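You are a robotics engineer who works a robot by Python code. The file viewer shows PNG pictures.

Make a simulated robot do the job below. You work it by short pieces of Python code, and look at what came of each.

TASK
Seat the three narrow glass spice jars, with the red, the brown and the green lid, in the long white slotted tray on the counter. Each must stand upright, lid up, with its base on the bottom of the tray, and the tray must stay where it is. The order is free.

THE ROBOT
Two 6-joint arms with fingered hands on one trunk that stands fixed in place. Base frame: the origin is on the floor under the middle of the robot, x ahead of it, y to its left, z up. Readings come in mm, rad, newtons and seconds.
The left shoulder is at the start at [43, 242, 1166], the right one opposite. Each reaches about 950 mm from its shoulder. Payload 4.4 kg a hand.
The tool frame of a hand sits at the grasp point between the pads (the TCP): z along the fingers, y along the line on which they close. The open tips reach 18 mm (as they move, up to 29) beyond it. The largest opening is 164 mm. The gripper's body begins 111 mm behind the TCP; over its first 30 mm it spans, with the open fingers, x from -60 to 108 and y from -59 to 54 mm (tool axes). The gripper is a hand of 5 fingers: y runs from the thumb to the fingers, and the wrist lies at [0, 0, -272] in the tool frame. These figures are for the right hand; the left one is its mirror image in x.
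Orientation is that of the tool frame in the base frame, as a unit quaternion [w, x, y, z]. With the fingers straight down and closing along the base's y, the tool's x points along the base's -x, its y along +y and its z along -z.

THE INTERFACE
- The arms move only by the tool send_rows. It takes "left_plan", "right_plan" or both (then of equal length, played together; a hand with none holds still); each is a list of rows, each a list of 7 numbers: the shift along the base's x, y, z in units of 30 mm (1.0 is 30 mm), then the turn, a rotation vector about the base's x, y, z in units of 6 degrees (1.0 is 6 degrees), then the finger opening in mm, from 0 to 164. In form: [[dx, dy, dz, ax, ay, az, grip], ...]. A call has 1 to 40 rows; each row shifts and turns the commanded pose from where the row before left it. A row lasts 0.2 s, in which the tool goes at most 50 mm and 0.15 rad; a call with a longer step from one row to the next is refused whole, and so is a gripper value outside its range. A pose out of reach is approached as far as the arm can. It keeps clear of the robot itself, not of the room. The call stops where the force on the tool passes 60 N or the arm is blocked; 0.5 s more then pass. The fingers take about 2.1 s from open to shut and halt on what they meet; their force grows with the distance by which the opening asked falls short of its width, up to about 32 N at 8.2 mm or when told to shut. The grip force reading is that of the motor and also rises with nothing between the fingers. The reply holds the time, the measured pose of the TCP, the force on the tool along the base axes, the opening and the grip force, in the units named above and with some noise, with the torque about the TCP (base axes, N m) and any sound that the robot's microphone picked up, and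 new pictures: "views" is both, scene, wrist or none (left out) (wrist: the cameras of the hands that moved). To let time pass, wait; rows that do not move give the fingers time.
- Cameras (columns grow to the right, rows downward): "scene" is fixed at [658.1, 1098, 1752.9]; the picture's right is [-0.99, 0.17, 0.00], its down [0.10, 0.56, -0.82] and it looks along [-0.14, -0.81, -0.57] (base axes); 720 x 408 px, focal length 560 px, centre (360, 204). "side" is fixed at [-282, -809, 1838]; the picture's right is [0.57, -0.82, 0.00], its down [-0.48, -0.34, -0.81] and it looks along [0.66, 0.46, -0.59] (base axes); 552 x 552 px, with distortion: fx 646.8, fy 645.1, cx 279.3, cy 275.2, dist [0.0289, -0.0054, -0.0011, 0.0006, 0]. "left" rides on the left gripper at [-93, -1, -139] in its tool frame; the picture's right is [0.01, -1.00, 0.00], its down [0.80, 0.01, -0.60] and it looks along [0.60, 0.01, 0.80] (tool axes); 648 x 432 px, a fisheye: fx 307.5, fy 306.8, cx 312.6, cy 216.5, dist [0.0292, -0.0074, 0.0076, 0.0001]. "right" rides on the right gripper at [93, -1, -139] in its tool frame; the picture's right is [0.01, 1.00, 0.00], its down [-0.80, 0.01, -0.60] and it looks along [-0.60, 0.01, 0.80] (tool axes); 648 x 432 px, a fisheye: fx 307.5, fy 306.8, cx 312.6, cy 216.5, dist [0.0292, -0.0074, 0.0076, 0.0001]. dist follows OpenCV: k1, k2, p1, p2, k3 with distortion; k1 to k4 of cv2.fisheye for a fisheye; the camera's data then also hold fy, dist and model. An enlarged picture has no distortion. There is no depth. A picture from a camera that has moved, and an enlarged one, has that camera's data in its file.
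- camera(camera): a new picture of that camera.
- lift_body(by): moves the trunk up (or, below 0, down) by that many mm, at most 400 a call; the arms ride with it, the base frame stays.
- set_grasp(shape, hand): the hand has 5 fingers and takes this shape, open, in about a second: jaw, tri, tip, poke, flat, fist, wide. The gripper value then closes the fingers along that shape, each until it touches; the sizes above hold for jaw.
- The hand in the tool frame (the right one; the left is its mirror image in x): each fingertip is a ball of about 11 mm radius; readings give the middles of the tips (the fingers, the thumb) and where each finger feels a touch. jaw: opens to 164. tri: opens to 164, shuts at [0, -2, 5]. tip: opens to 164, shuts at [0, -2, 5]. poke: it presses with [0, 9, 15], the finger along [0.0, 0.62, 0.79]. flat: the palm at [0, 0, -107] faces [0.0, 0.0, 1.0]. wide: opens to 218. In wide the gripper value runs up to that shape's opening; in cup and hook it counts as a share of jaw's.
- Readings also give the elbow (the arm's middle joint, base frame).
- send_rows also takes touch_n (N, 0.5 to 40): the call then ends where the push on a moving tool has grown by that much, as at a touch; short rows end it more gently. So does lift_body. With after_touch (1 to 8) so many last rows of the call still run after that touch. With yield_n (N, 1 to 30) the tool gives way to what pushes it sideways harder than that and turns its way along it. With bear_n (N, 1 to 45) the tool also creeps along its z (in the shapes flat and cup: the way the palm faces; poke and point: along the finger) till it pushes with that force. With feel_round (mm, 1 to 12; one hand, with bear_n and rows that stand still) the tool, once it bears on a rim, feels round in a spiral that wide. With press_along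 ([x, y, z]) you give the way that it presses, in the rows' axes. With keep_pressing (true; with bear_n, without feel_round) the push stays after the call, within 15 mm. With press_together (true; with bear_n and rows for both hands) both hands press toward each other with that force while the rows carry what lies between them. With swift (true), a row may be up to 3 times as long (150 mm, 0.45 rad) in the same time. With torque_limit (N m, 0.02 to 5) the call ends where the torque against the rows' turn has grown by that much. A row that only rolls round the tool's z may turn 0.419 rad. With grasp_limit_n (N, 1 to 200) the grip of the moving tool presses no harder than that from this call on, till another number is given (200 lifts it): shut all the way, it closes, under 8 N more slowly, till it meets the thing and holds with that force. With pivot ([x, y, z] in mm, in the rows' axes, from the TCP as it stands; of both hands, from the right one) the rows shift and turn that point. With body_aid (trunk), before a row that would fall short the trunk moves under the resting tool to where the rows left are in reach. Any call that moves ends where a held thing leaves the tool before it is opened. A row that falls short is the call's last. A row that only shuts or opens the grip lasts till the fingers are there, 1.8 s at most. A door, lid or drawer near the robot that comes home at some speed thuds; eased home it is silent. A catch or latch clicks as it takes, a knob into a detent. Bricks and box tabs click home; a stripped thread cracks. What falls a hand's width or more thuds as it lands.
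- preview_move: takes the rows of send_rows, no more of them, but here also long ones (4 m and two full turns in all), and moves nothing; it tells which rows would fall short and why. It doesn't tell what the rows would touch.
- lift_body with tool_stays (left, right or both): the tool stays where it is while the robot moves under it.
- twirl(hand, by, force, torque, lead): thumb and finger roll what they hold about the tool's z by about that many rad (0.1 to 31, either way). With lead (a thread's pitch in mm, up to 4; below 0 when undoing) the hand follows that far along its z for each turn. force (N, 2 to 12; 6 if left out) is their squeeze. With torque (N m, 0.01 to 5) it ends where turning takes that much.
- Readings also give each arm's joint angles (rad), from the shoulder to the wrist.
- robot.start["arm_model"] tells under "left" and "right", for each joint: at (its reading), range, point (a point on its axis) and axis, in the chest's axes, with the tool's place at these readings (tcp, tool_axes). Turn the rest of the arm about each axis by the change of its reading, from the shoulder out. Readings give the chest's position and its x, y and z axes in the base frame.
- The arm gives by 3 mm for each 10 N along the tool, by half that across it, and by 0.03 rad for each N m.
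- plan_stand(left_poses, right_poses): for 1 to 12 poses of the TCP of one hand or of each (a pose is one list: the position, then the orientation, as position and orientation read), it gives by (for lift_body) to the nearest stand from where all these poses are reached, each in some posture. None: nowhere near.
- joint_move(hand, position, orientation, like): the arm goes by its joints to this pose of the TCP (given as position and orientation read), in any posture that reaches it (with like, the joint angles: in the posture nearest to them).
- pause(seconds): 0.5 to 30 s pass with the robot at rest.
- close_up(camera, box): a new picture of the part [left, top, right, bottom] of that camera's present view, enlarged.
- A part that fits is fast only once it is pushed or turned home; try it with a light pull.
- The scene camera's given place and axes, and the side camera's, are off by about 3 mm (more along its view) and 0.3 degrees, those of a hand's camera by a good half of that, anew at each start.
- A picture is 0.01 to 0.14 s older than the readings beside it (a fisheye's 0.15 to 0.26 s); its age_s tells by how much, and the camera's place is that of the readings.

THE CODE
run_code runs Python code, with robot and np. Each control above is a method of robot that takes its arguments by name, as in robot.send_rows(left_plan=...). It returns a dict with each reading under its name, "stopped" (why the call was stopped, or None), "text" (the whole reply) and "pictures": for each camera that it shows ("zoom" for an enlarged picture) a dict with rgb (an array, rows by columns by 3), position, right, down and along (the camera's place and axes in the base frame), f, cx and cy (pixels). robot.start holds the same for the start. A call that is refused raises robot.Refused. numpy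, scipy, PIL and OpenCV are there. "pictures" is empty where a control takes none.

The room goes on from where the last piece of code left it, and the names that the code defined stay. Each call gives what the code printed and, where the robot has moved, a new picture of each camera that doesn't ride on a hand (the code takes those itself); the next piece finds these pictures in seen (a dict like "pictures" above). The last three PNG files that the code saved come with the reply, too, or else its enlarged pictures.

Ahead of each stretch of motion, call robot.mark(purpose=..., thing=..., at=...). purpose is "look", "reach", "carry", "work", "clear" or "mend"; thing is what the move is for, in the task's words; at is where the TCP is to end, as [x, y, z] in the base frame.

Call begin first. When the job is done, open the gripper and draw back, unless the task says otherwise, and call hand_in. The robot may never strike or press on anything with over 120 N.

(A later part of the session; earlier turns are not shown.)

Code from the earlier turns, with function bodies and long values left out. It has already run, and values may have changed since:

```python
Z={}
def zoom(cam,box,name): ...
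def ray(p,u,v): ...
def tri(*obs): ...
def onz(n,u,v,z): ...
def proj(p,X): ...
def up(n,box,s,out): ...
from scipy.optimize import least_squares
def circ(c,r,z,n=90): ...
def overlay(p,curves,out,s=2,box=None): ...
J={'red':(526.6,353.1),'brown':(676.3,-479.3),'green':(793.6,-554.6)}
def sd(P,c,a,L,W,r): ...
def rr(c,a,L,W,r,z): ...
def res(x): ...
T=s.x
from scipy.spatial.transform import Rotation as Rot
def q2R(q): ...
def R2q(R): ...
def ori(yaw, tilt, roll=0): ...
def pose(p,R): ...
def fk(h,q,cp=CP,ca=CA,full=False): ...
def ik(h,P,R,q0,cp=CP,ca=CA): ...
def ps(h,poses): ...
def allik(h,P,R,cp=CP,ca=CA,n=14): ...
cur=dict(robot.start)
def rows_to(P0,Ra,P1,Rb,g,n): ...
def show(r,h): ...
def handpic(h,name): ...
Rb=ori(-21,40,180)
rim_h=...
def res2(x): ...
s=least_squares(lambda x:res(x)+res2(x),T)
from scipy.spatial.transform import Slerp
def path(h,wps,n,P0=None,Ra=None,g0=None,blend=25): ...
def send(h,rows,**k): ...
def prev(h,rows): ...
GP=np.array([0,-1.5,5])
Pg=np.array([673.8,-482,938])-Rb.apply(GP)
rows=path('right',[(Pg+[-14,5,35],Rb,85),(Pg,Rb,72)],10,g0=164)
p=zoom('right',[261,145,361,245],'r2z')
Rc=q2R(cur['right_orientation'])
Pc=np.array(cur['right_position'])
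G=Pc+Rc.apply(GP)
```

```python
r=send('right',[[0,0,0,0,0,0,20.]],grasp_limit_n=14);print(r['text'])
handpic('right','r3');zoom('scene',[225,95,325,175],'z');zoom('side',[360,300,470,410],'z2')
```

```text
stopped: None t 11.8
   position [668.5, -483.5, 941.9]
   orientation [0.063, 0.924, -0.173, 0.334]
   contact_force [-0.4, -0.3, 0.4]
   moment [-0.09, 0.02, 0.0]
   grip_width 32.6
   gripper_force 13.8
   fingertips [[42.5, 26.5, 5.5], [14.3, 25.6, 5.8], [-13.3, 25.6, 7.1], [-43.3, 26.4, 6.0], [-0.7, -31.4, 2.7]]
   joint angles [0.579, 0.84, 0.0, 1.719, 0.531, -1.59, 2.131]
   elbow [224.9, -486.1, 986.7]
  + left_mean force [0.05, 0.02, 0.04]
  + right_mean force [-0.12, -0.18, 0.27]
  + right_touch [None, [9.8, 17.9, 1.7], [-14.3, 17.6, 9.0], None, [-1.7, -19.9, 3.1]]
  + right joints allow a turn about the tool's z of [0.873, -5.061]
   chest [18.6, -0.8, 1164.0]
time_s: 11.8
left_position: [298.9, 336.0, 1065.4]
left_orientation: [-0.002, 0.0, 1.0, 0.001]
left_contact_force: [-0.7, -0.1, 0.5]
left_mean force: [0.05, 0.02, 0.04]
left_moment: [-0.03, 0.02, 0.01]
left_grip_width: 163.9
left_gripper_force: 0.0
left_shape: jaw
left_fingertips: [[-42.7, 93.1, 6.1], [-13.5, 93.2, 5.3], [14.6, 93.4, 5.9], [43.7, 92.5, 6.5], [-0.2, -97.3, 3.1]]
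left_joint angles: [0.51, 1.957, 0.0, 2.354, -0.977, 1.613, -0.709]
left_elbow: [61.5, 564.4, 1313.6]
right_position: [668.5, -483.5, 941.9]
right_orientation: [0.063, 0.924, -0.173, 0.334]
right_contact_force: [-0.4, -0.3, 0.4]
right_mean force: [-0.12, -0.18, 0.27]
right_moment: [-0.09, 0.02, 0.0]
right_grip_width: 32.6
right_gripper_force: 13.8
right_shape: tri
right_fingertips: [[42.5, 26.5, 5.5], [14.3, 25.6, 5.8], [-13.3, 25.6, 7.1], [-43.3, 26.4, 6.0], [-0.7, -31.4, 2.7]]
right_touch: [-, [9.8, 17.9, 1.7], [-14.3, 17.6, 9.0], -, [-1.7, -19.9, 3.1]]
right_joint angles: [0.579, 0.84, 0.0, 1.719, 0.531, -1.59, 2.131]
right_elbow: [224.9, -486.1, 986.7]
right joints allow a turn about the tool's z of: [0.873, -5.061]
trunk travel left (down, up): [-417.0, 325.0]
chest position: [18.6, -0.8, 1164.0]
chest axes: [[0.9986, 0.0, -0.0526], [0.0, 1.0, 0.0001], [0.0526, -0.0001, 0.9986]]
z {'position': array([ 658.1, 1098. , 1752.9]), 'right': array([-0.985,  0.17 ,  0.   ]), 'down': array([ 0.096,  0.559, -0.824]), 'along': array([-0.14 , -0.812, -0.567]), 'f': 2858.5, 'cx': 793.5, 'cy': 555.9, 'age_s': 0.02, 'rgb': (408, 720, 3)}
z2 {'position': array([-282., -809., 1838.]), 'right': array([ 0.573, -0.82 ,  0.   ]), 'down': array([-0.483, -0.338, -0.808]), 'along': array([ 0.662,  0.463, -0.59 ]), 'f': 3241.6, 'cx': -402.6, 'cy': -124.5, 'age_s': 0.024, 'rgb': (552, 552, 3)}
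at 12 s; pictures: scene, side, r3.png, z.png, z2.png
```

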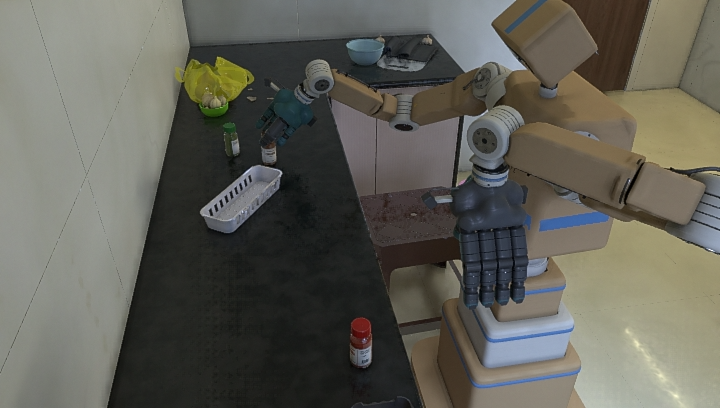

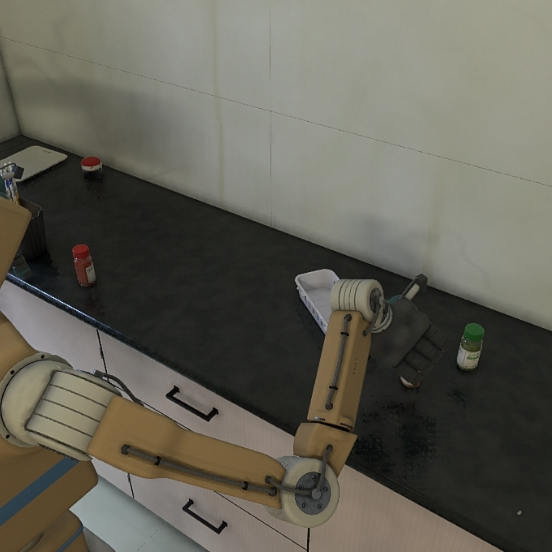

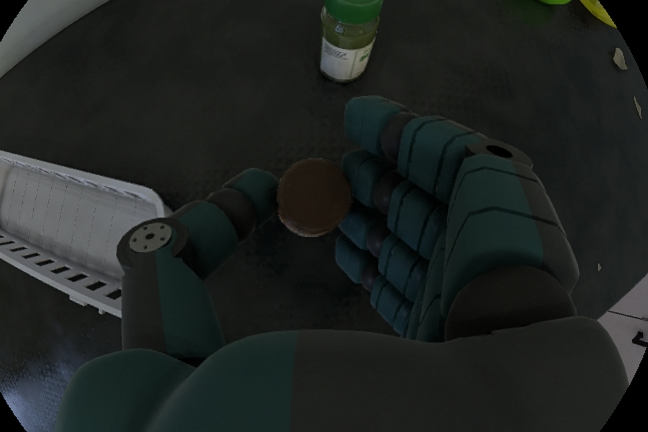

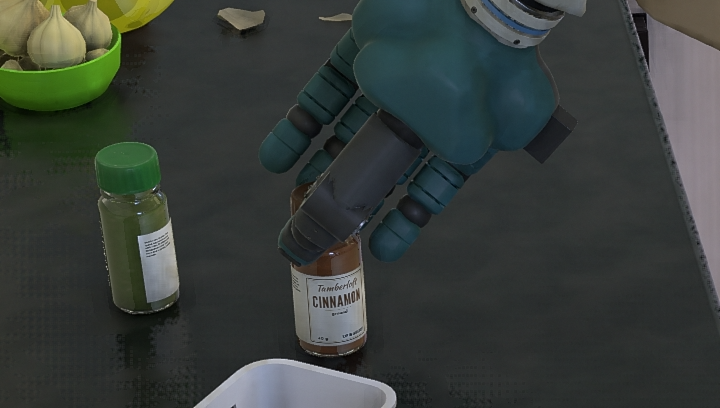

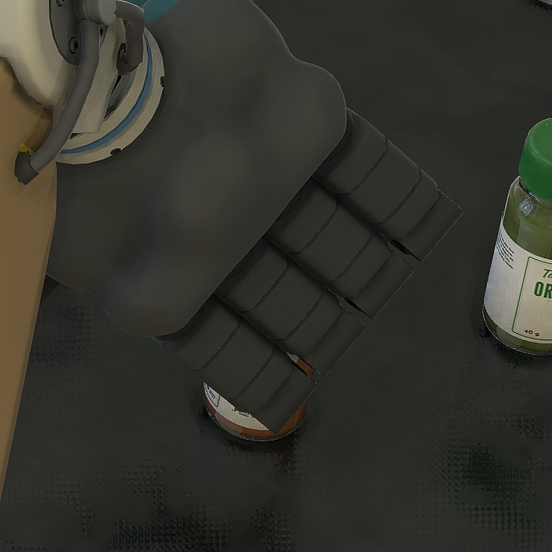

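```python
def intool(n,u,v,x,Pc,Rc):
    o,d=ray(Z[n],u,v);o=Rc.inv().apply(o-Pc);d=Rc.inv().apply(d);return (o+d*(x-o[0])/d[0]).round(0)
Rc=q2R(cur['right_orientation']);Pc=np.array(cur['right_position'])
print('g33 thumb IP',intool('r3',151,236,14,Pc,Rc),'outer',intool('r3',118,250,5,Pc,Rc),'mid',intool('r3',200,225,0,Pc,Rc),'tip',intool('r3',252,192,0,Pc,Rc))
print('g33 index PIP',intool('r3',498,150,55,Pc,Rc),'DIP',intool('r3',402,135,43,Pc,Rc),'tip',intool('r3',368,122,43,Pc,Rc))
print('g72 thumb IP',intool('r2',125,244,14,Pc,Rc),'outer',intool('r2',93,258,5,Pc,Rc),'mid',intool('r2',175,232,0,Pc,Rc),'tip',intool('r2',215,192,0,Pc,Rc))
print('g72 index PIP',intool('r2',531,160,55,Pc,Rc),'DIP',intool('r2',440,137,43,Pc,Rc),'tip',intool('r2',412,124,43,Pc,Rc))
tc=np.array([752.5,-244.]);ta=0.980;tu=np.array([np.cos(ta),np.sin(ta)]);tn=np.array([tu[1],-tu[0]])
for sl in (60,70,80):
  for yaw in (-48,-42,-36):
    print('L',sl,yaw,[ps('left',[pose([*(tc+sl*tu),z],ori(yaw,tilt)) for z in (945,1005)]) for tilt in (50,52,55,58,62)])
```

```text
g33 thumb IP [ 14. -70. -46.] outer [  5. -91. -47.] mid [  0. -58. -21.] tip [  0. -36.  10.]
g33 index PIP [ 55.  64. -46.] DIP [43. 39. -8.] tip [43. 26.  8.]
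g72 thumb IP [ 14. -81. -52.] outer [   5. -103.  -54.] mid [  0. -70. -27.] tip [  0. -58.  10.]
g72 index PIP [ 55.  78. -51.] DIP [43. 60. -6.] tip [43. 50. 10.]
L 60 -48 [None, None, -100.0, -100.0, -200.0]
L 60 -42 [None, None, -100.0, -100.0, -200.0]
L 60 -36 [None, None, None, None, None]
L 70 -48 [None, None, -100.0, -100.0, -200.0]
L 70 -42 [None, None, -100.0, -100.0, -200.0]
L 70 -36 [None, None, -200.0, -200.0, -200.0]
L 80 -48 [None, None, None, -100.0, -200.0]
L 80 -42 [None, None, -100.0, -100.0, -200.0]
L 80 -36 [None, -100.0, -100.0, -200.0, -200.0]
at 12 s; pictures: scene, side
```

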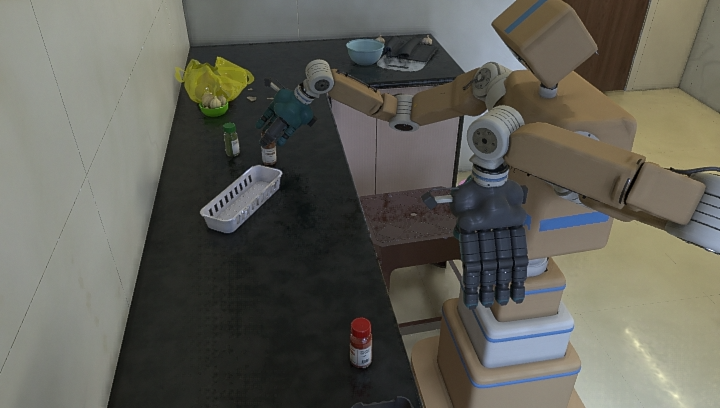

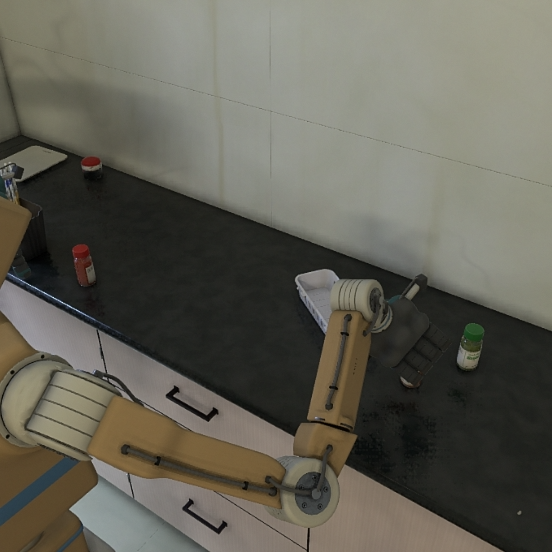

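```python
Rp=ori(-5,40,180)
Pb=np.array([*(tc-20*tu),938])-Rp.apply(GP)
robot.mark(purpose='carry',thing='spice jar with the brown lid',at=(Pb+[0,0,3]).round().tolist())
Pc=np.array(cur['right_position'])
rows=path('right',[(Pc+[0,0,50],Rb,20),(Pc+[10,50,85],ori(-18,40,180),20),(Pb+[-8,-25,85],ori(-6,40,180),20),(Pb+[0,0,68],Rp,20)],16,blend=30)
prev('right',rows)
r=send('right',rows)
p=handpic('right','r4')
overlay(p,[rr(tc,ta,283,104,25,900)],'o.png')
zoom('scene',[190,120,310,240],'z');zoom('side',[270,220,420,370],'z2')
```

```text
every row is in reach
right fingertips at the last pose, as now bent (base frame): [[774.0, -291.0, 1032.0], [752.0, -289.0, 1013.0], [731.0, -287.0, 994.0], [708.0, -285.0, 976.0], [744.0, -231.0, 1006.0]]
stopped: None t 15.5
   position [738.2, -261.5, 1007.7]
   orientation [0.015, 0.939, -0.04, 0.342]
   contact_force [0.5, -0.6, -1.3]
   moment [-0.01, 0.04, -0.01]
   grip_width 31.6
   gripper_force 14.1
   fingertips [[43.1, 24.9, 6.1], [14.0, 24.6, 6.2], [-13.6, 25.2, 5.7], [-43.0, 24.2, 5.7], [-0.5, -30.1, 3.4]]
   joint angles [0.922, 0.379, 0.0, 1.642, 0.248, -1.796, 1.887]
   elbow [340.3, -322.7, 985.1]
  + right_touch [None, [11.1, 16.6, 3.6], [-12.7, 16.9, 8.7], None, [0.2, -18.0, 2.5]]
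  + right joints allow a turn about the tool's z of [1.047, -4.887]
   chest [19.9, 1.9, 1163.6]
z {'position': array([ 658.1, 1098. , 1752.9]), 'right': array([-0.985,  0.17 ,  0.   ]), 'down': array([ 0.096,  0.559, -0.824]), 'along': array([-0.14 , -0.812, -0.567]), 'f': 1905.7, 'cx': 734.0, 'cy': 285.6, 'age_s': 0.019, 'rgb': (408, 720, 3)}
z2 {'position': array([-282., -809., 1838.]), 'right': array([ 0.573, -0.82 ,  0.   ]), 'down': array([-0.483, -0.338, -0.808]), 'along': array([ 0.662,  0.463, -0.59 ]), 'f': 2373.9, 'cx': 35.2, 'cy': 203.0, 'age_s': 0.023, 'rgb': (552, 552, 3)}
at 15 s; pictures: scene, side, o.png, z.png, z2.png
```

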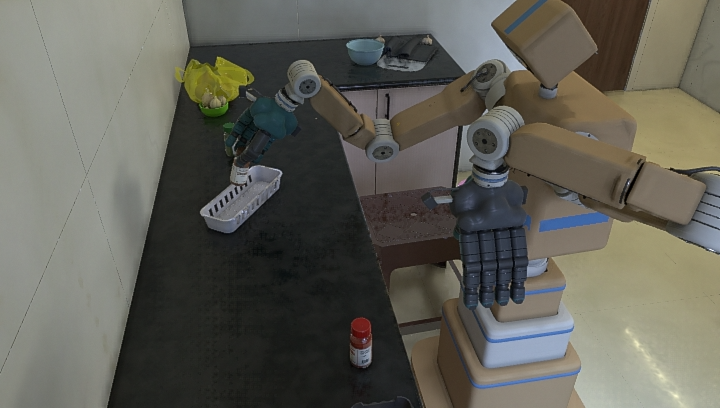

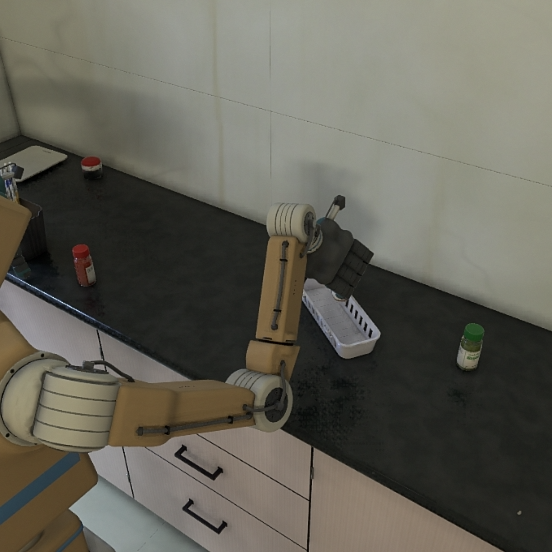

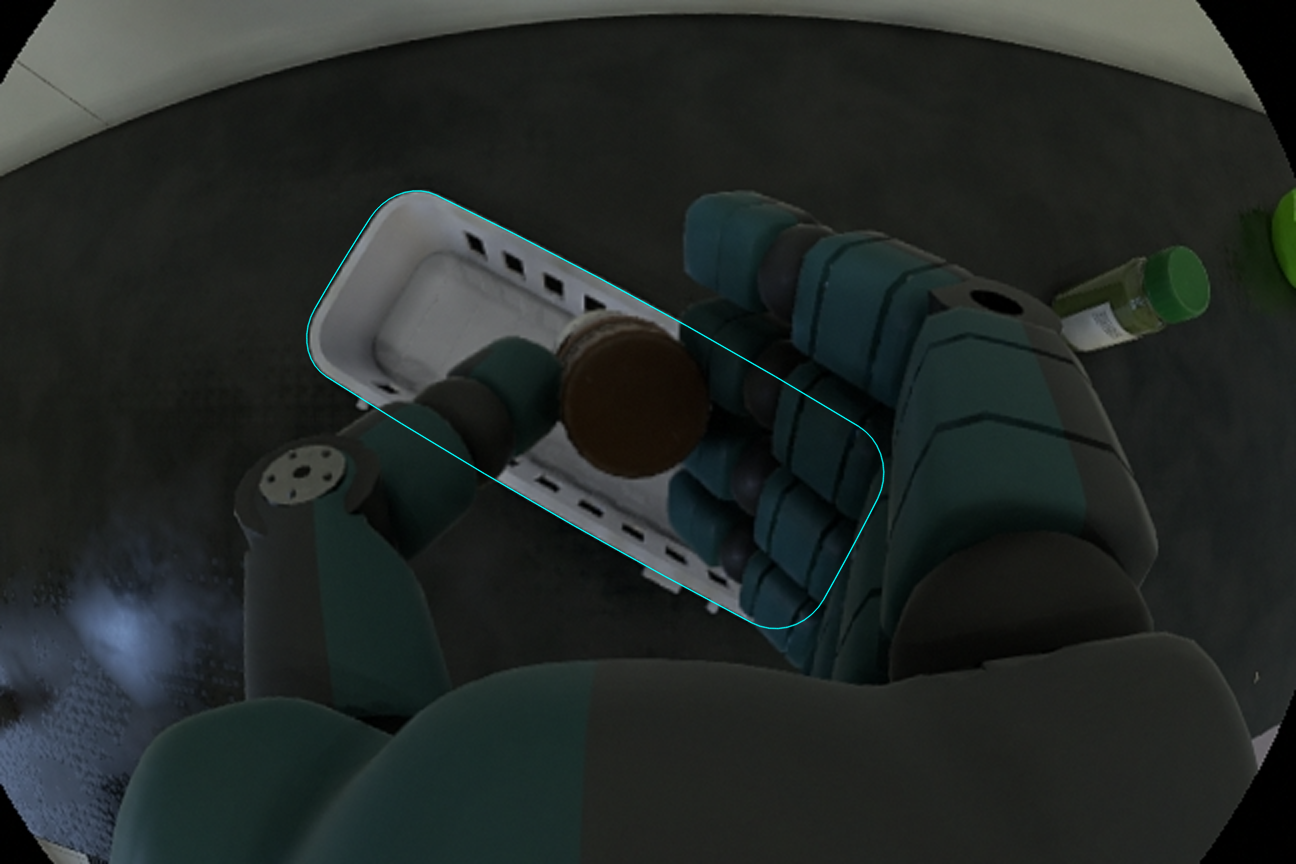

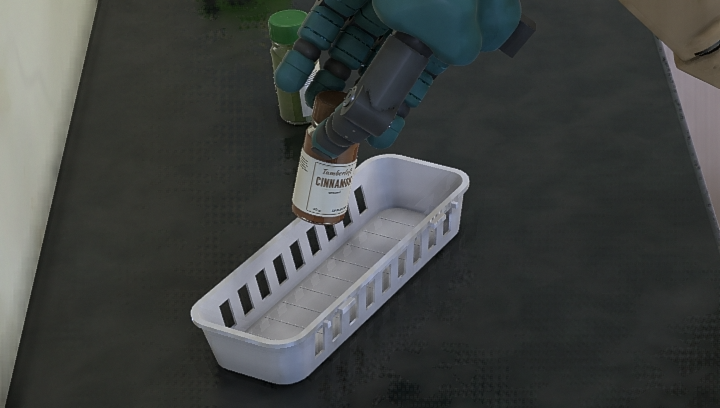

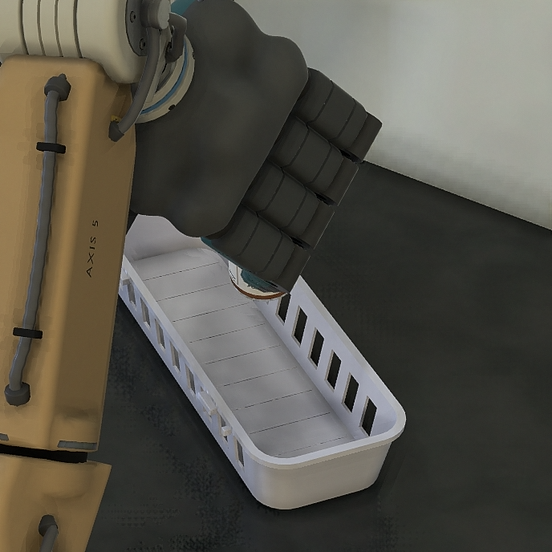

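```python
zoom('scene',[215,135,275,195],'a1');zoom('right',[261,140,371,250],'a2');zoom('side',[315,270,365,320],'a3')
```

```text
a1 {'position': array([ 658.1, 1098. , 1752.9]), 'right': array([-0.985,  0.17 ,  0.   ]), 'down': array([ 0.096,  0.559, -0.824]), 'along': array([-0.14 , -0.812, -0.567]), 'f': 3811.3, 'cx': 1142.0, 'cy': 469.2, 'age_s': 0.019, 'rgb': (408, 720, 3)}
a2 {'position': array([ 720.1, -257.4, 1173.9]), 'right': array([-0.076, -0.997,  0.008]), 'down': array([-0.996,  0.075, -0.057]), 'along': array([ 0.056, -0.013, -0.998]), 'f': 1760.2, 'cx': 303.4, 'cy': 452.4, 'age_s': 0.199, 'rgb': (648, 648, 3)}
a3 {'position': array([-282., -809., 1838.]), 'right': array([ 0.573, -0.82 ,  0.   ]), 'down': array([-0.483, -0.338, -0.808]), 'along': array([ 0.662,  0.463, -0.59 ]), 'f': 7129.5, 'cx': -392.8, 'cy': 57.2, 'age_s': 0.023, 'rgb': (552, 552, 3)}
at 15 s; pictures: a1.png, a2.png, a3.png
```

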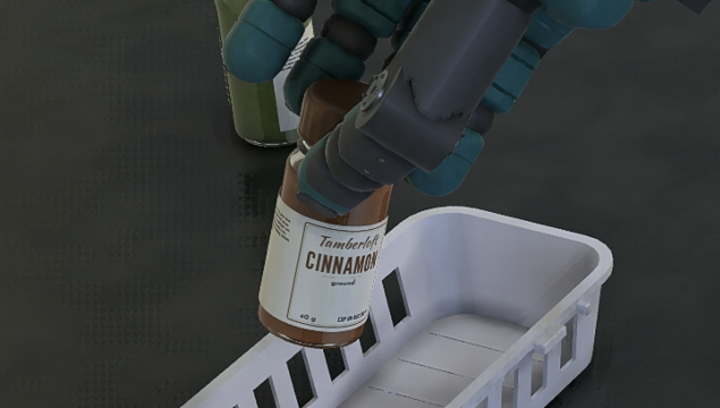

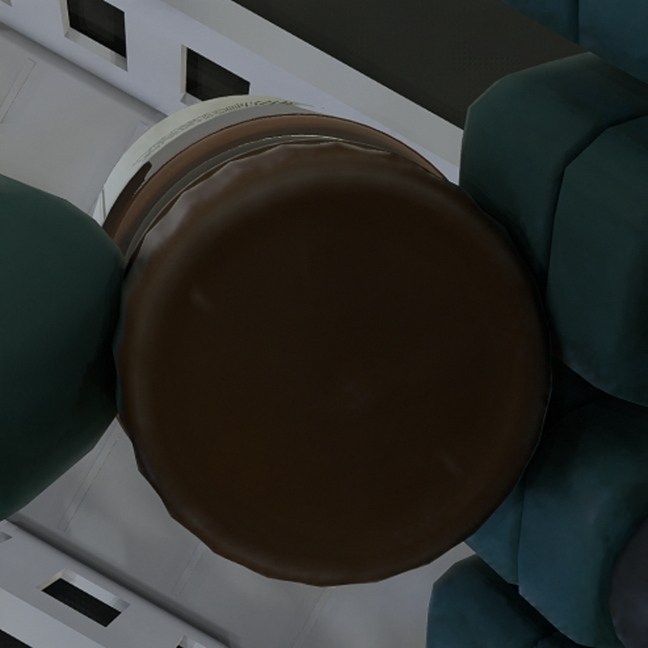

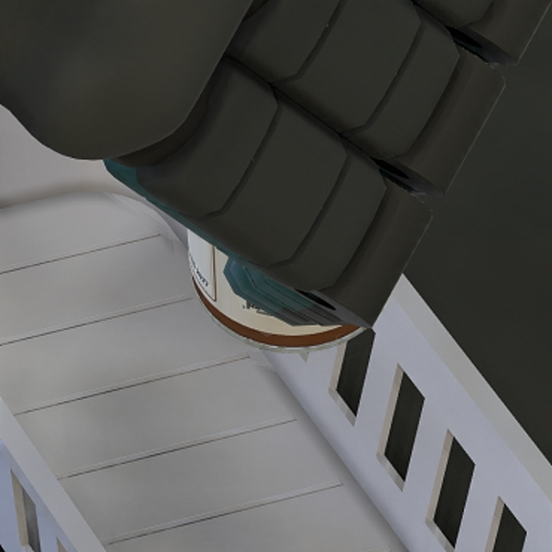

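```python
H=102.
def jar_sdf(X,B,a):
    d=X-B;z=d@a;r=np.linalg.norm(d-z[:,None]*a,axis=1)
    def cyl(R,z0,z1,e):
        q=np.stack([r-R+e,np.abs(z-(z0+z1)/2)-(z1-z0)/2+e],1);return np.linalg.norm(np.maximum(q,0),axis=1)+np.minimum(q.max(1),0)-e
    return np.minimum(cyl(21.3,0,76,3),cyl(19.3,H-18,H,2))
OFF=np.array([-2.3,-1.5,1.5])
def isfixed(n): return Z[n]['position'][2]>1700
def fitjar(obs,B0,tilt0=(0,0),lines={}):
    def f(x):
        B=x[:3];a=np.array([x[3],x[4],np.sqrt(1-x[3]**2-x[4]**2)]);out=[]
        for n,pts in obs.items():
            for u,v in pts:
                o,d=ray(Z[n],u,v)
                if isfixed(n): o=o+OFF
                t=(B+50*a-o)@d+np.linspace(-70,70,281)
                out.append(jar_sdf(o+t[:,None]*d,B,a).min())
        return out
    s=least_squares(f,[*B0,*tilt0],x_scale=[1,1,1,.01,.01]);x=s.x
    a=np.array([x[3],x[4],np.sqrt(1-x[3]**2-x[4]**2)])
    print('base',x[:3].round(1),'top',(x[:3]+H*a).round(1),'axis',a,'tilt',np.degrees(np.arccos(a[2])).round(1),'res',np.round(s.fun,1))
    return x[:3],a
def jarcurves(B,a,off=0):
    R=Rot.align_vectors([a],[[0,0,1]])[0]
    return [R.apply(circ((0,0),r,z))+B-off for r,z in [(21.3,3),(21.3,73),(19.3,H-17),(19.3,H-2)]]
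def ojar(n,B,a,out,s=1): overlay(Z[n],jarcurves(B,a,OFF if isfixed(n) else 0),out,s=s)
B,a=fitjar({'a1':[(259,300),(283,182),(390,205),(371,305),(320,348),(300,128),(304,98),(335,80)],
 'a2':[(330,586),(115,350),(551,375),(175,518),(470,535),(200,100),(130,150),(260,96)],
 'a3':[(300,351),(220,322),(190,275),(345,343),(187,240)]},[758,-252,918],(-.2,-.1))
for n in ['a1','a2','a3']: ojar(n,B,a,'o'+n+'.png')
```

```text
base [ 765.1 -252.8  922.7] top [ 736.2 -263.8 1019.9] axis [-0.283 -0.108  0.953] tilt 17.6 res [ 1.9  1.1 -0.9 -0.5  0.3  0.6  1.  -0.5  1.5 -1.6 -0.3  1.4  0.9 -0.5 -1.5 -0.3 -0.1 -0.1  0.9  0.3  1.3]
at 15 s; pictures: oa1.png, oa2.png, oa3.png
```

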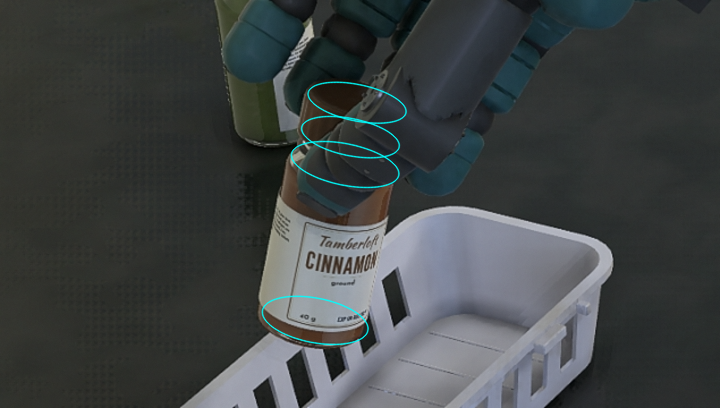

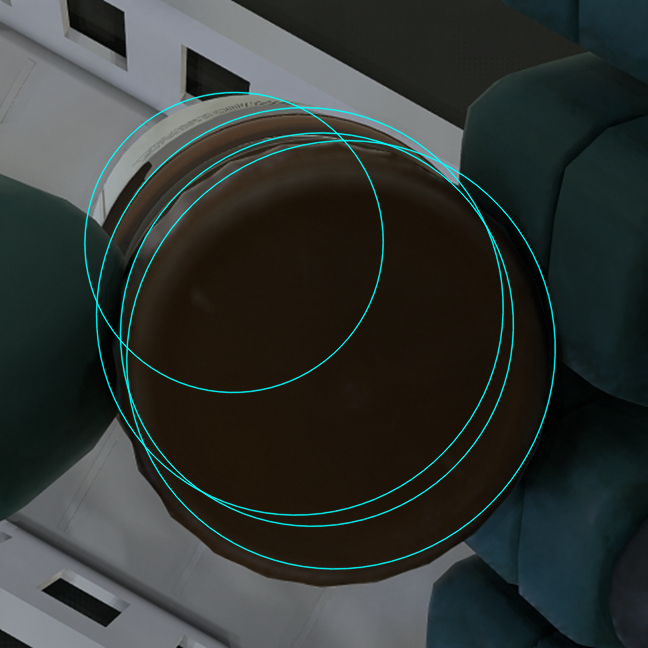

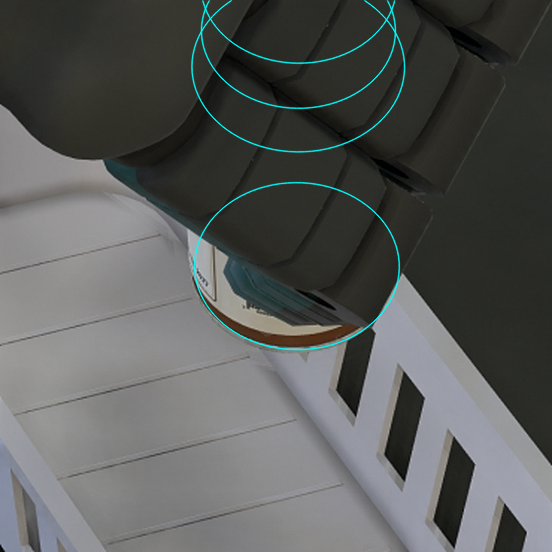

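```python
def upright(h,B,a,target,yaw=0):
    Rc=q2R(cur[h+'_orientation']);Pc=np.array(cur[h+'_position'])
    ax=np.cross(a,[0,0,1.]);dR=Rot.from_rotvec(ax/max(np.linalg.norm(ax),1e-9)*np.arccos(a[2]))
    dR=Rot.from_euler('z',yaw,degrees=True)*dR
    return np.array(target)-dR.apply(B-Pc),dR*Rc
Pn,Rn=upright('right',B,a,[*(tc-20*tu),906])
print(Pn,Rn.as_matrix(),ik('right',Pn,Rn,cur['right_joint angles']))
rows=path('right',[(Pn,Rn,20)],7);prev('right',rows)
```

```text
[ 739.783 -259.685  995.579] [[ 0.915 -0.066  0.399]
 [-0.007 -0.989 -0.148]
 [ 0.404  0.133 -0.905]] (array([ 1.125,  0.319,  0.   ,  1.279,  0.146, -1.942,  1.752]), np.float64(4.980802712140636e-13))
every row is in reach
right fingertips at the last pose, as now bent (base frame): [[781.0, -286.0, 1012.0], [754.0, -286.0, 1000.0], [729.0, -286.0, 989.0], [702.0, -285.0, 977.0], [744.0, -231.0, 990.0]]
at 15 s; pictures: scene, side
```

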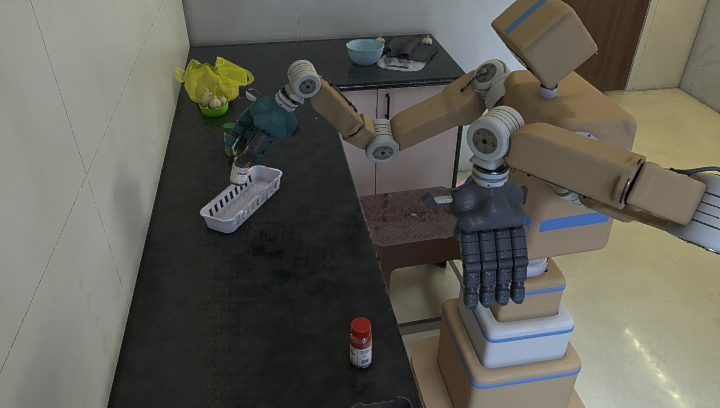

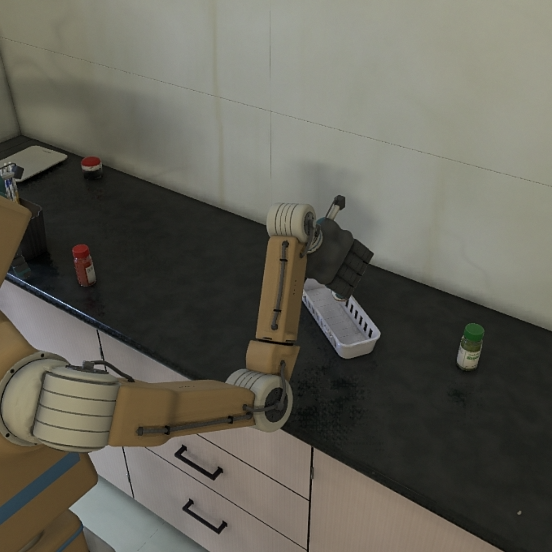

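```python
r=send('right',rows)
zoom('scene',[215,135,275,195],'a1');zoom('right',[261,140,371,250],'a2');zoom('side',[310,270,360,320],'a3')
Bn=np.array([*(tc-20*tu),906])
for n in ['a1','a2','a3']: ojar(n,Bn,np.array([0,0,1.]),'o'+n+'.png')
```

```text
stopped: None t 17.7
   position [741.6, -260.8, 997.3]
   orientation [0.073, 0.975, -0.017, 0.209]
   contact_force [0.5, -0.6, -1.7]
   moment [-0.03, -0.01, -0.01]
   grip_width 31.6
   gripper_force 14.6
   fingertips [[43.1, 24.9, 6.1], [14.0, 24.6, 6.2], [-13.6, 25.2, 5.7], [-42.9, 23.6, 6.5], [-0.5, -30.1, 3.4]]
   joint angles [1.117, 0.33, 0.0, 1.316, 0.154, -1.957, 1.752]
   elbow [374.0, -286.0, 1041.1]
  + right_touch [None, [10.9, 16.8, 3.9], [-12.3, 17.4, 7.5], None, [0.2, -18.1, 1.9]]
  + right joints allow a turn about the tool's z of [1.222, -4.712]
   chest [20.4, 2.2, 1163.6]
a1 {'position': array([ 658.1, 1098. , 1752.9]), 'right': array([-0.985,  0.17 ,  0.   ]), 'down': array([ 0.096,  0.559, -0.824]), 'along': array([-0.14 , -0.812, -0.567]), 'f': 3811.3, 'cx': 1142.0, 'cy': 469.2, 'age_s': 0.037, 'rgb': (408, 720, 3)}
a2 {'position': array([ 770.3, -239.5, 1159.7]), 'right': array([-0.052, -0.989,  0.139]), 'down': array([-0.973,  0.082,  0.214]), 'along': array([-0.223, -0.124, -0.967]), 'f': 1760.2, 'cx': 303.4, 'cy': 452.4, 'age_s': 0.184, 'rgb': (648, 648, 3)}
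a3 {'position': array([-282., -809., 1838.]), 'right': array([ 0.573, -0.82 ,  0.   ]), 'down': array([-0.483, -0.338, -0.808]), 'along': array([ 0.662,  0.463, -0.59 ]), 'f': 7129.5, 'cx': -337.8, 'cy': 57.2, 'age_s': 0.041, 'rgb': (552, 552, 3)}
at 18 s; pictures: scene, side, oa1.png, oa2.png, oa3.png
```

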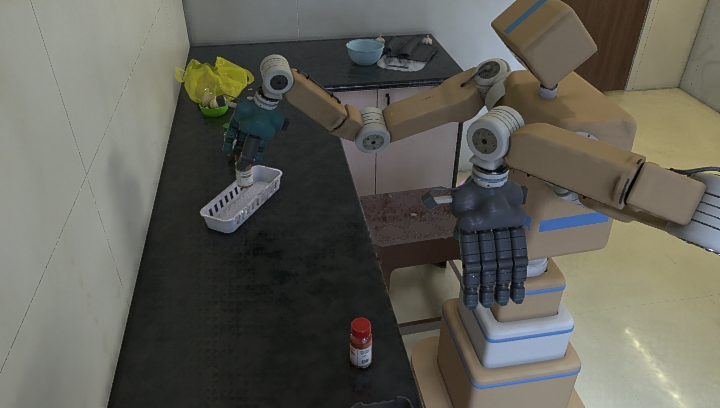

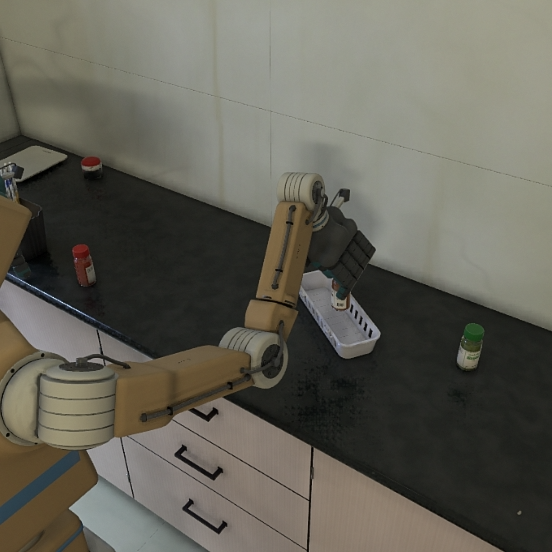

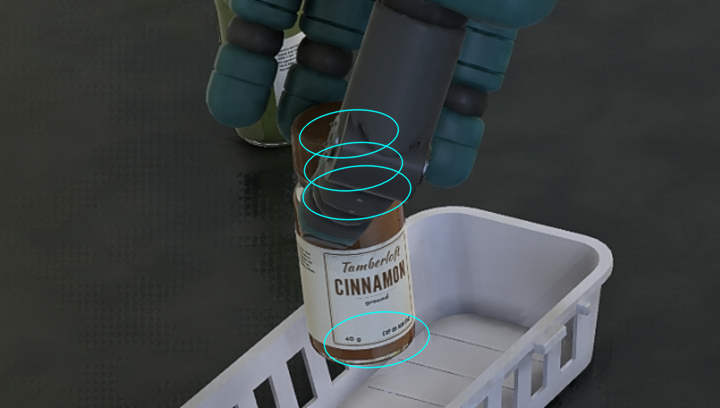

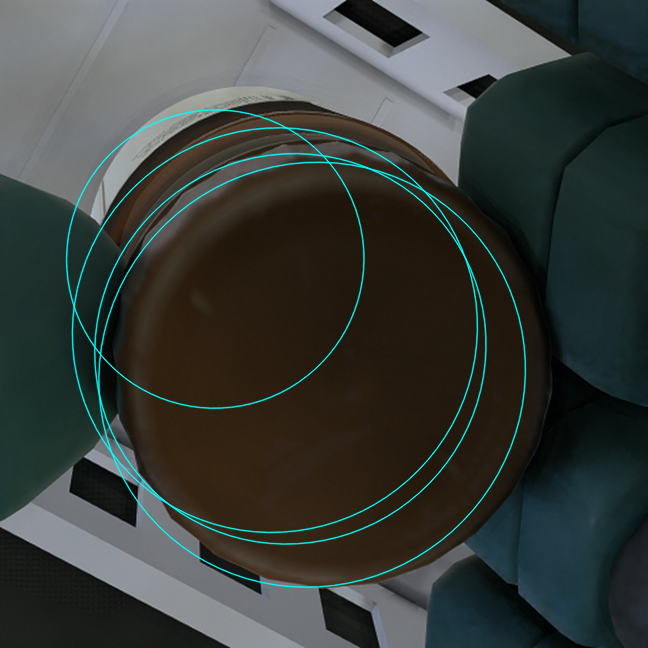

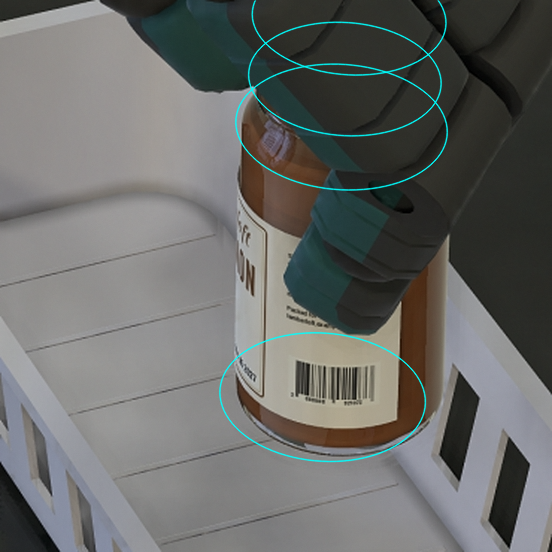

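```python
rows=[[-1/30,0.3/30,-9/30,0,0,0,20]]*3+[[0,0,-5/30,0,0,0,20]]*4+[[0,0,-2/30,0,0,0,20]]*8
r=send('right',rows,touch_n=2.5)
zoom('scene',[205,140,295,230],'a1');zoom('side',[295,265,385,355],'a3');handpic('right','r5')
```

```text
stopped: stopped in row 13 (right hand): the force on the tool changed by as much as was asked; the commanded pose now lies on the row's line, as far along as the tool got t 21.2
   position [736.8, -259.3, 942.5]
   orientation [0.073, 0.975, -0.017, 0.209]
   contact_force [0.2, -1.2, -0.6]
   moment [-0.03, 0.0, 0.0]
   grip_width 31.5
   gripper_force 14.5
   fingertips [[43.2, 23.9, 5.8], [14.0, 23.7, 5.6], [-13.9, 24.4, 6.3], [-42.9, 23.6, 6.5], [-0.5, -30.1, 3.4]]
   joint angles [1.014, 0.29, 0.0, 1.349, 0.117, -1.887, 1.754]
   elbow [359.7, -285.4, 1005.9]
  + right_touch [None, [11.3, 16.0, 4.2], [-11.6, 15.1, 8.2], None, [-0.8, -18.8, 2.1]]
  + right joints allow a turn about the tool's z of [1.222, -4.712]
  + stopped in row 13 (right hand) the force on the tool changed by as much as was asked; the commanded pose now lies on the row's line, as far along as the tool got
   chest [20.2, 2.2, 1163.6]
a1 {'position': array([ 658.1, 1098. , 1752.9]), 'right': array([-0.985,  0.17 ,  0.   ]), 'down': array([ 0.096,  0.559, -0.824]), 'along': array([-0.14 , -0.812, -0.567]), 'f': 2540.9, 'cx': 858.7, 'cy': 290.1, 'age_s': 0.037, 'rgb': (408, 720, 3)}
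a3 {'position': array([-282., -809., 1838.]), 'right': array([ 0.573, -0.82 ,  0.   ]), 'down': array([-0.483, -0.338, -0.808]), 'along': array([ 0.662,  0.463, -0.59 ]), 'f': 3955.9, 'cx': -94.9, 'cy': 62.5, 'age_s': 0.041, 'rgb': (552, 552, 3)}
at 21 s; pictures: scene, side, a1.png, a3.png, r5.png
```

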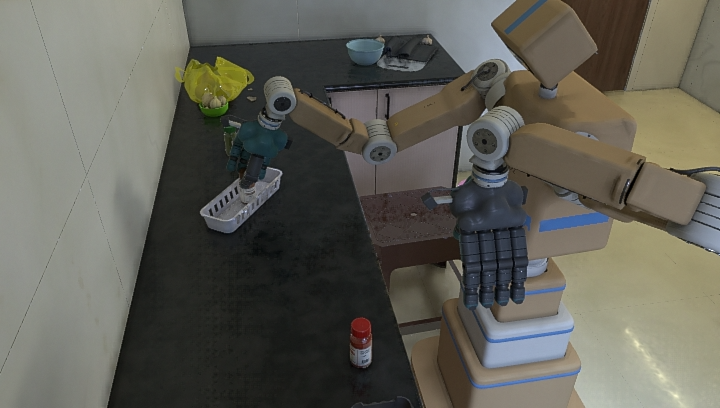

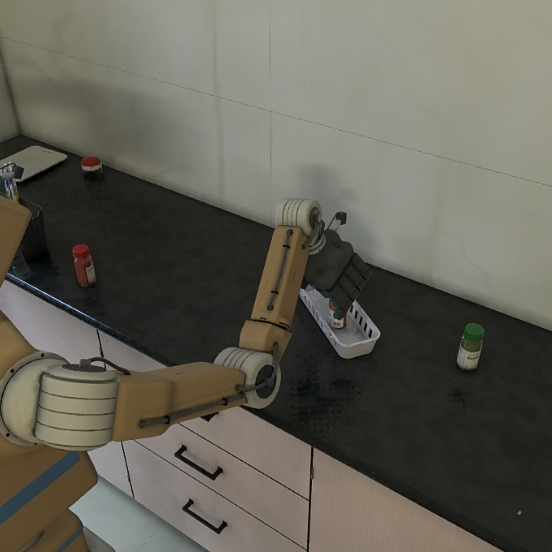

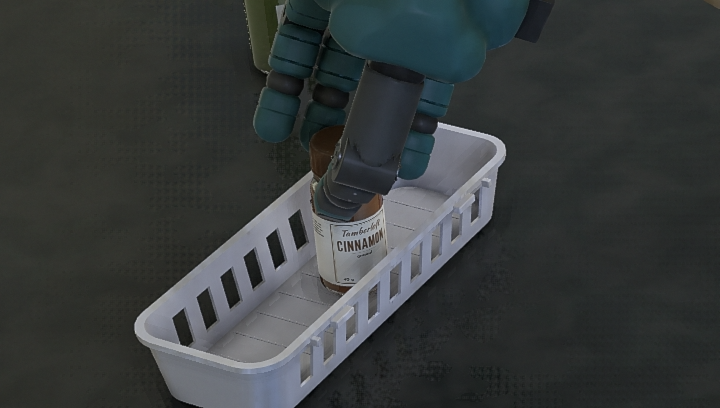

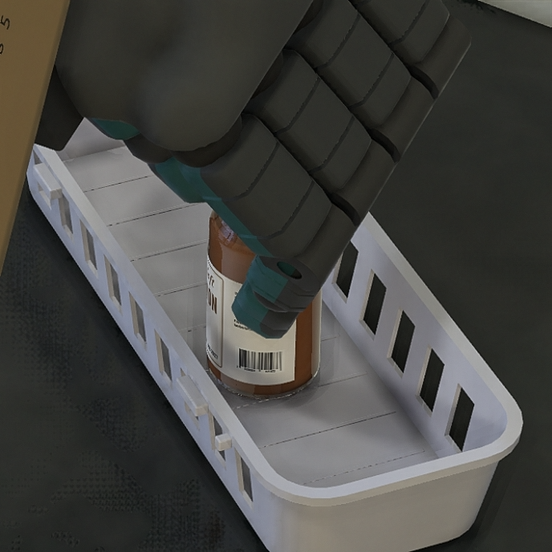

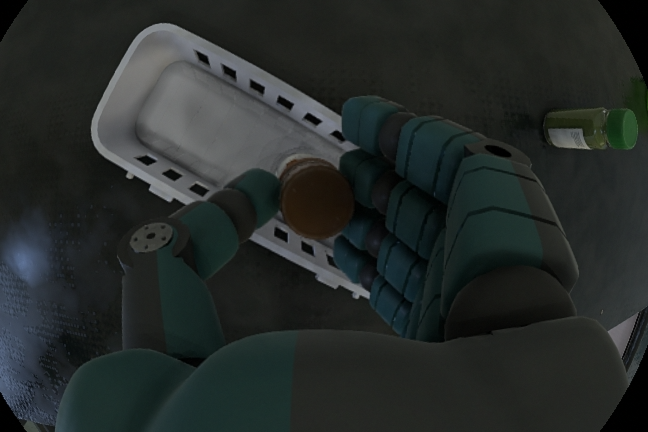

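```python
Rs=q2R(cur['right_orientation']);Ps=np.array(cur['right_position'])
Bs,as_=fitjar({'a3':[(207,350),(208,250),(320,370),(322,300),(262,401),(225,388),(300,392)],'a1':[(313,215),(317,270),(384,215),(310,150),(330,127),(340,296)],
               'r5':[(315,238),(278,197),(354,200),(300,154),(283,162)]},[741,-260,852])
print('axis in tool',Rs.inv().apply(as_),'h86 in tool',Rs.inv().apply(Bs+86*as_-Ps))
def ori2(yaw,tilt,lift,h):
    # lift: finger side raised by this many degrees about the heading
    sg=-1 if h=='right' else 1
    return Rot.from_euler('z',yaw,degrees=True)*Rot.from_euler('x',sg*lift,degrees=True)*ori(0,tilt,180 if h=='right' else 0)
print(ori2(0,24,7,'right').inv().apply([0,0,1]))
GP2=np.array([0,0.5,4.5])
for tilt in (32,34,36,38):
    Rg=ori2(-23,tilt,7,'right');Pg=np.array([790.8,-559.3,849+86.5])-Rg.apply(GP2)
    print(tilt,ik('right',Pg,Rg,cur['right_joint angles']),ik('right',Pg+[0,0,60],Rg,cur['right_joint angles']))
    rows=path('right',[(Ps+[0,0,60],Rs,62),(Pg+[-35,40,75],Rg,80),(Pg+[-12,5,30],Rg,78),(Pg,Rg,72)],20,g0=60);prev('right',rows)
```

```text
base [ 741.8 -260.7  851.9] top [ 740.2 -260.6  953.9] axis [-0.016  0.001  1.   ] tilt 0.9 res [ 0.7  2.1  0.4 -0.9  0.5  0.2 -0.   1.2  3.  -1.   0.2  0.5  0.5  1.  -1.8  0.  -1.  -2.3]
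axis in tool [ 0.396  0.135 -0.908] h86 in tool [1.459 0.459 5.822]
[ 0.404  0.122 -0.907]
32 (array([ 1.123,  0.685,  0.   ,  0.72 ,  0.272, -1.366,  1.729]), np.float64(2.059971094794091e-13)) (array([ 1.217,  0.714,  0.   ,  0.704,  0.268, -1.447,  1.704]), np.float64(7.198279673521626e-13))
every row is in reach
right fingertips at the last pose, as now bent (base frame): [[818.0, -593.0, 960.0], [795.0, -585.0, 945.0], [772.0, -577.0, 930.0], [749.0, -569.0, 915.0], [803.0, -531.0, 934.0]]
34 (array([ 1.076,  0.688,  0.   ,  0.799,  0.278, -1.363,  1.75 ]), np.float64(7.539200510557196e-13)) (array([ 1.167,  0.718,  0.   ,  0.789,  0.278, -1.447,  1.725]), np.float64(1.472471060958241e-12))
every row is in reach
right fingertips at the last pose, as now bent (base frame): [[817.0, -593.0, 961.0], [795.0, -585.0, 945.0], [772.0, -577.0, 930.0], [749.0, -570.0, 914.0], [803.0, -531.0, 934.0]]
36 (array([ 1.033,  0.691,  0.   ,  0.867,  0.28 , -1.354,  1.769]), np.float64(6.453110672211009e-13)) (array([ 1.122,  0.723,  0.   ,  0.862,  0.286, -1.441,  1.745]), np.float64(3.248613032116166e-13))
every row is in reach
right fingertips at the last pose, as now bent (base frame): [[817.0, -592.0, 962.0], [794.0, -585.0, 946.0], [773.0, -578.0, 929.0], [750.0, -570.0, 912.0], [803.0, -531.0, 934.0]]
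38 (array([ 0.994,  0.694,  0.   ,  0.927,  0.28 , -1.34 ,  1.787]), np.float64(5.915544210184784e-13)) (array([ 1.081,  0.727,  0.   ,  0.927,  0.291, -1.43 ,  1.763]), np.float64(1.9937379861089557e-13))
every row is in reach
right fingertips at the last pose, as now bent (base frame): [[816.0, -592.0, 964.0], [794.0, -585.0, 946.0], [773.0, -578.0, 929.0], [751.0, -571.0, 911.0], [803.0, -531.0, 933.0]]
at 21 s; pictures: scene, side
```

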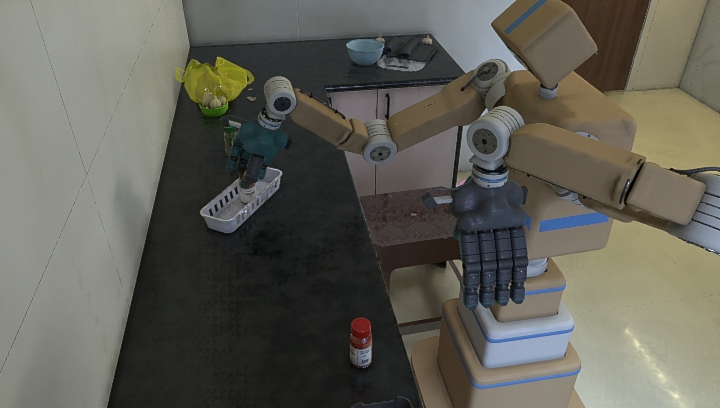

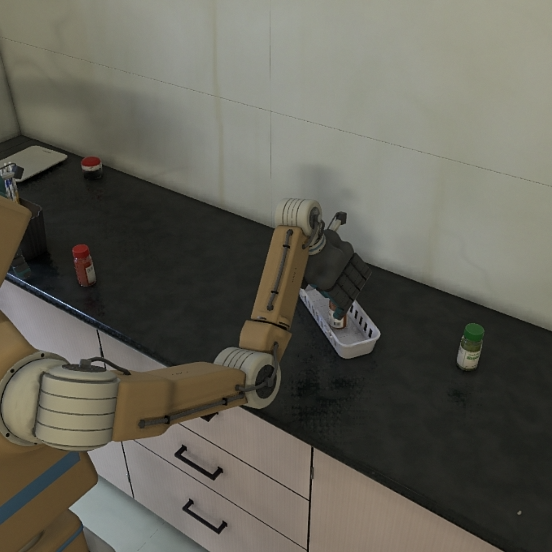

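```python
GP2=np.array([1.0,0.5,5.3])
for tilt in (28,30,32):
    Rg=ori2(-23,tilt,7,'right');Pg=np.array([790.8,-559.3,849+86.3])-Rg.apply(GP2)
    q,e=ik('right',Pg,Rg,cur['right_joint angles']);print(tilt,q,e)
    rows=path('right',[(Ps+[0,0,60],Rs,62),(Pg+[-45,50,80],Rg,80),(Pg+[-12,5,30],Rg,78),(Pg,Rg,72)],20,g0=60)
    t=robot.preview_move(right_plan=rows)['text'];print(t)
    if t.startswith('every row') and q[3]>0.5: break
robot.mark(purpose='clear',thing='spice jar with the brown lid',at=(Ps+[0,0,50]).round().tolist())
r=send('right',[[0,0,0,0,0,0,60.]])
zoom('scene',[205,140,295,230],'a1')
```

```text
28 [ 1.236  0.677  0.     0.521  0.252 -1.35   1.684] 8.703433392887713e-13
every row is in reach
right fingertips at the last pose, as now bent (base frame): [[818.0, -593.0, 957.0], [794.0, -585.0, 944.0], [770.0, -576.0, 931.0], [746.0, -568.0, 917.0], [802.0, -530.0, 933.0]]
stopped: None t 22.6
   position [737.1, -259.3, 942.2]
   orientation [0.073, 0.975, -0.017, 0.209]
   contact_force [-0.3, 0.7, 0.0]
   moment [0.03, 0.03, -0.02]
   grip_width 59.5
   gripper_force 0.0
   fingertips [[42.9, 41.1, 6.2], [13.6, 40.5, 5.7], [-14.2, 40.7, 5.8], [-43.2, 41.2, 5.6], [-0.2, -43.4, 2.4]]
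   joint angles [1.014, 0.29, 0.0, 1.347, 0.117, -1.885, 1.752]
   elbow [357.9, -281.6, 1003.0]
  + left_mean force [-0.1, 0.27, 0.04]
  + right_mean force [-0.07, -0.14, 0.05]
  + right joints allow a turn about the tool's z of [1.222, -4.712]
   chest [20.1, 2.2, 1163.6]
a1 {'position': array([ 658.1, 1098. , 1752.9]), 'right': array([-0.985,  0.17 ,  0.   ]), 'down': array([ 0.096,  0.559, -0.824]), 'along': array([-0.14 , -0.812, -0.567]), 'f': 2540.9, 'cx': 858.7, 'cy': 290.1, 'age_s': 0.038, 'rgb': (408, 720, 3)}
at 23 s; pictures: scene, side, a1.png
```

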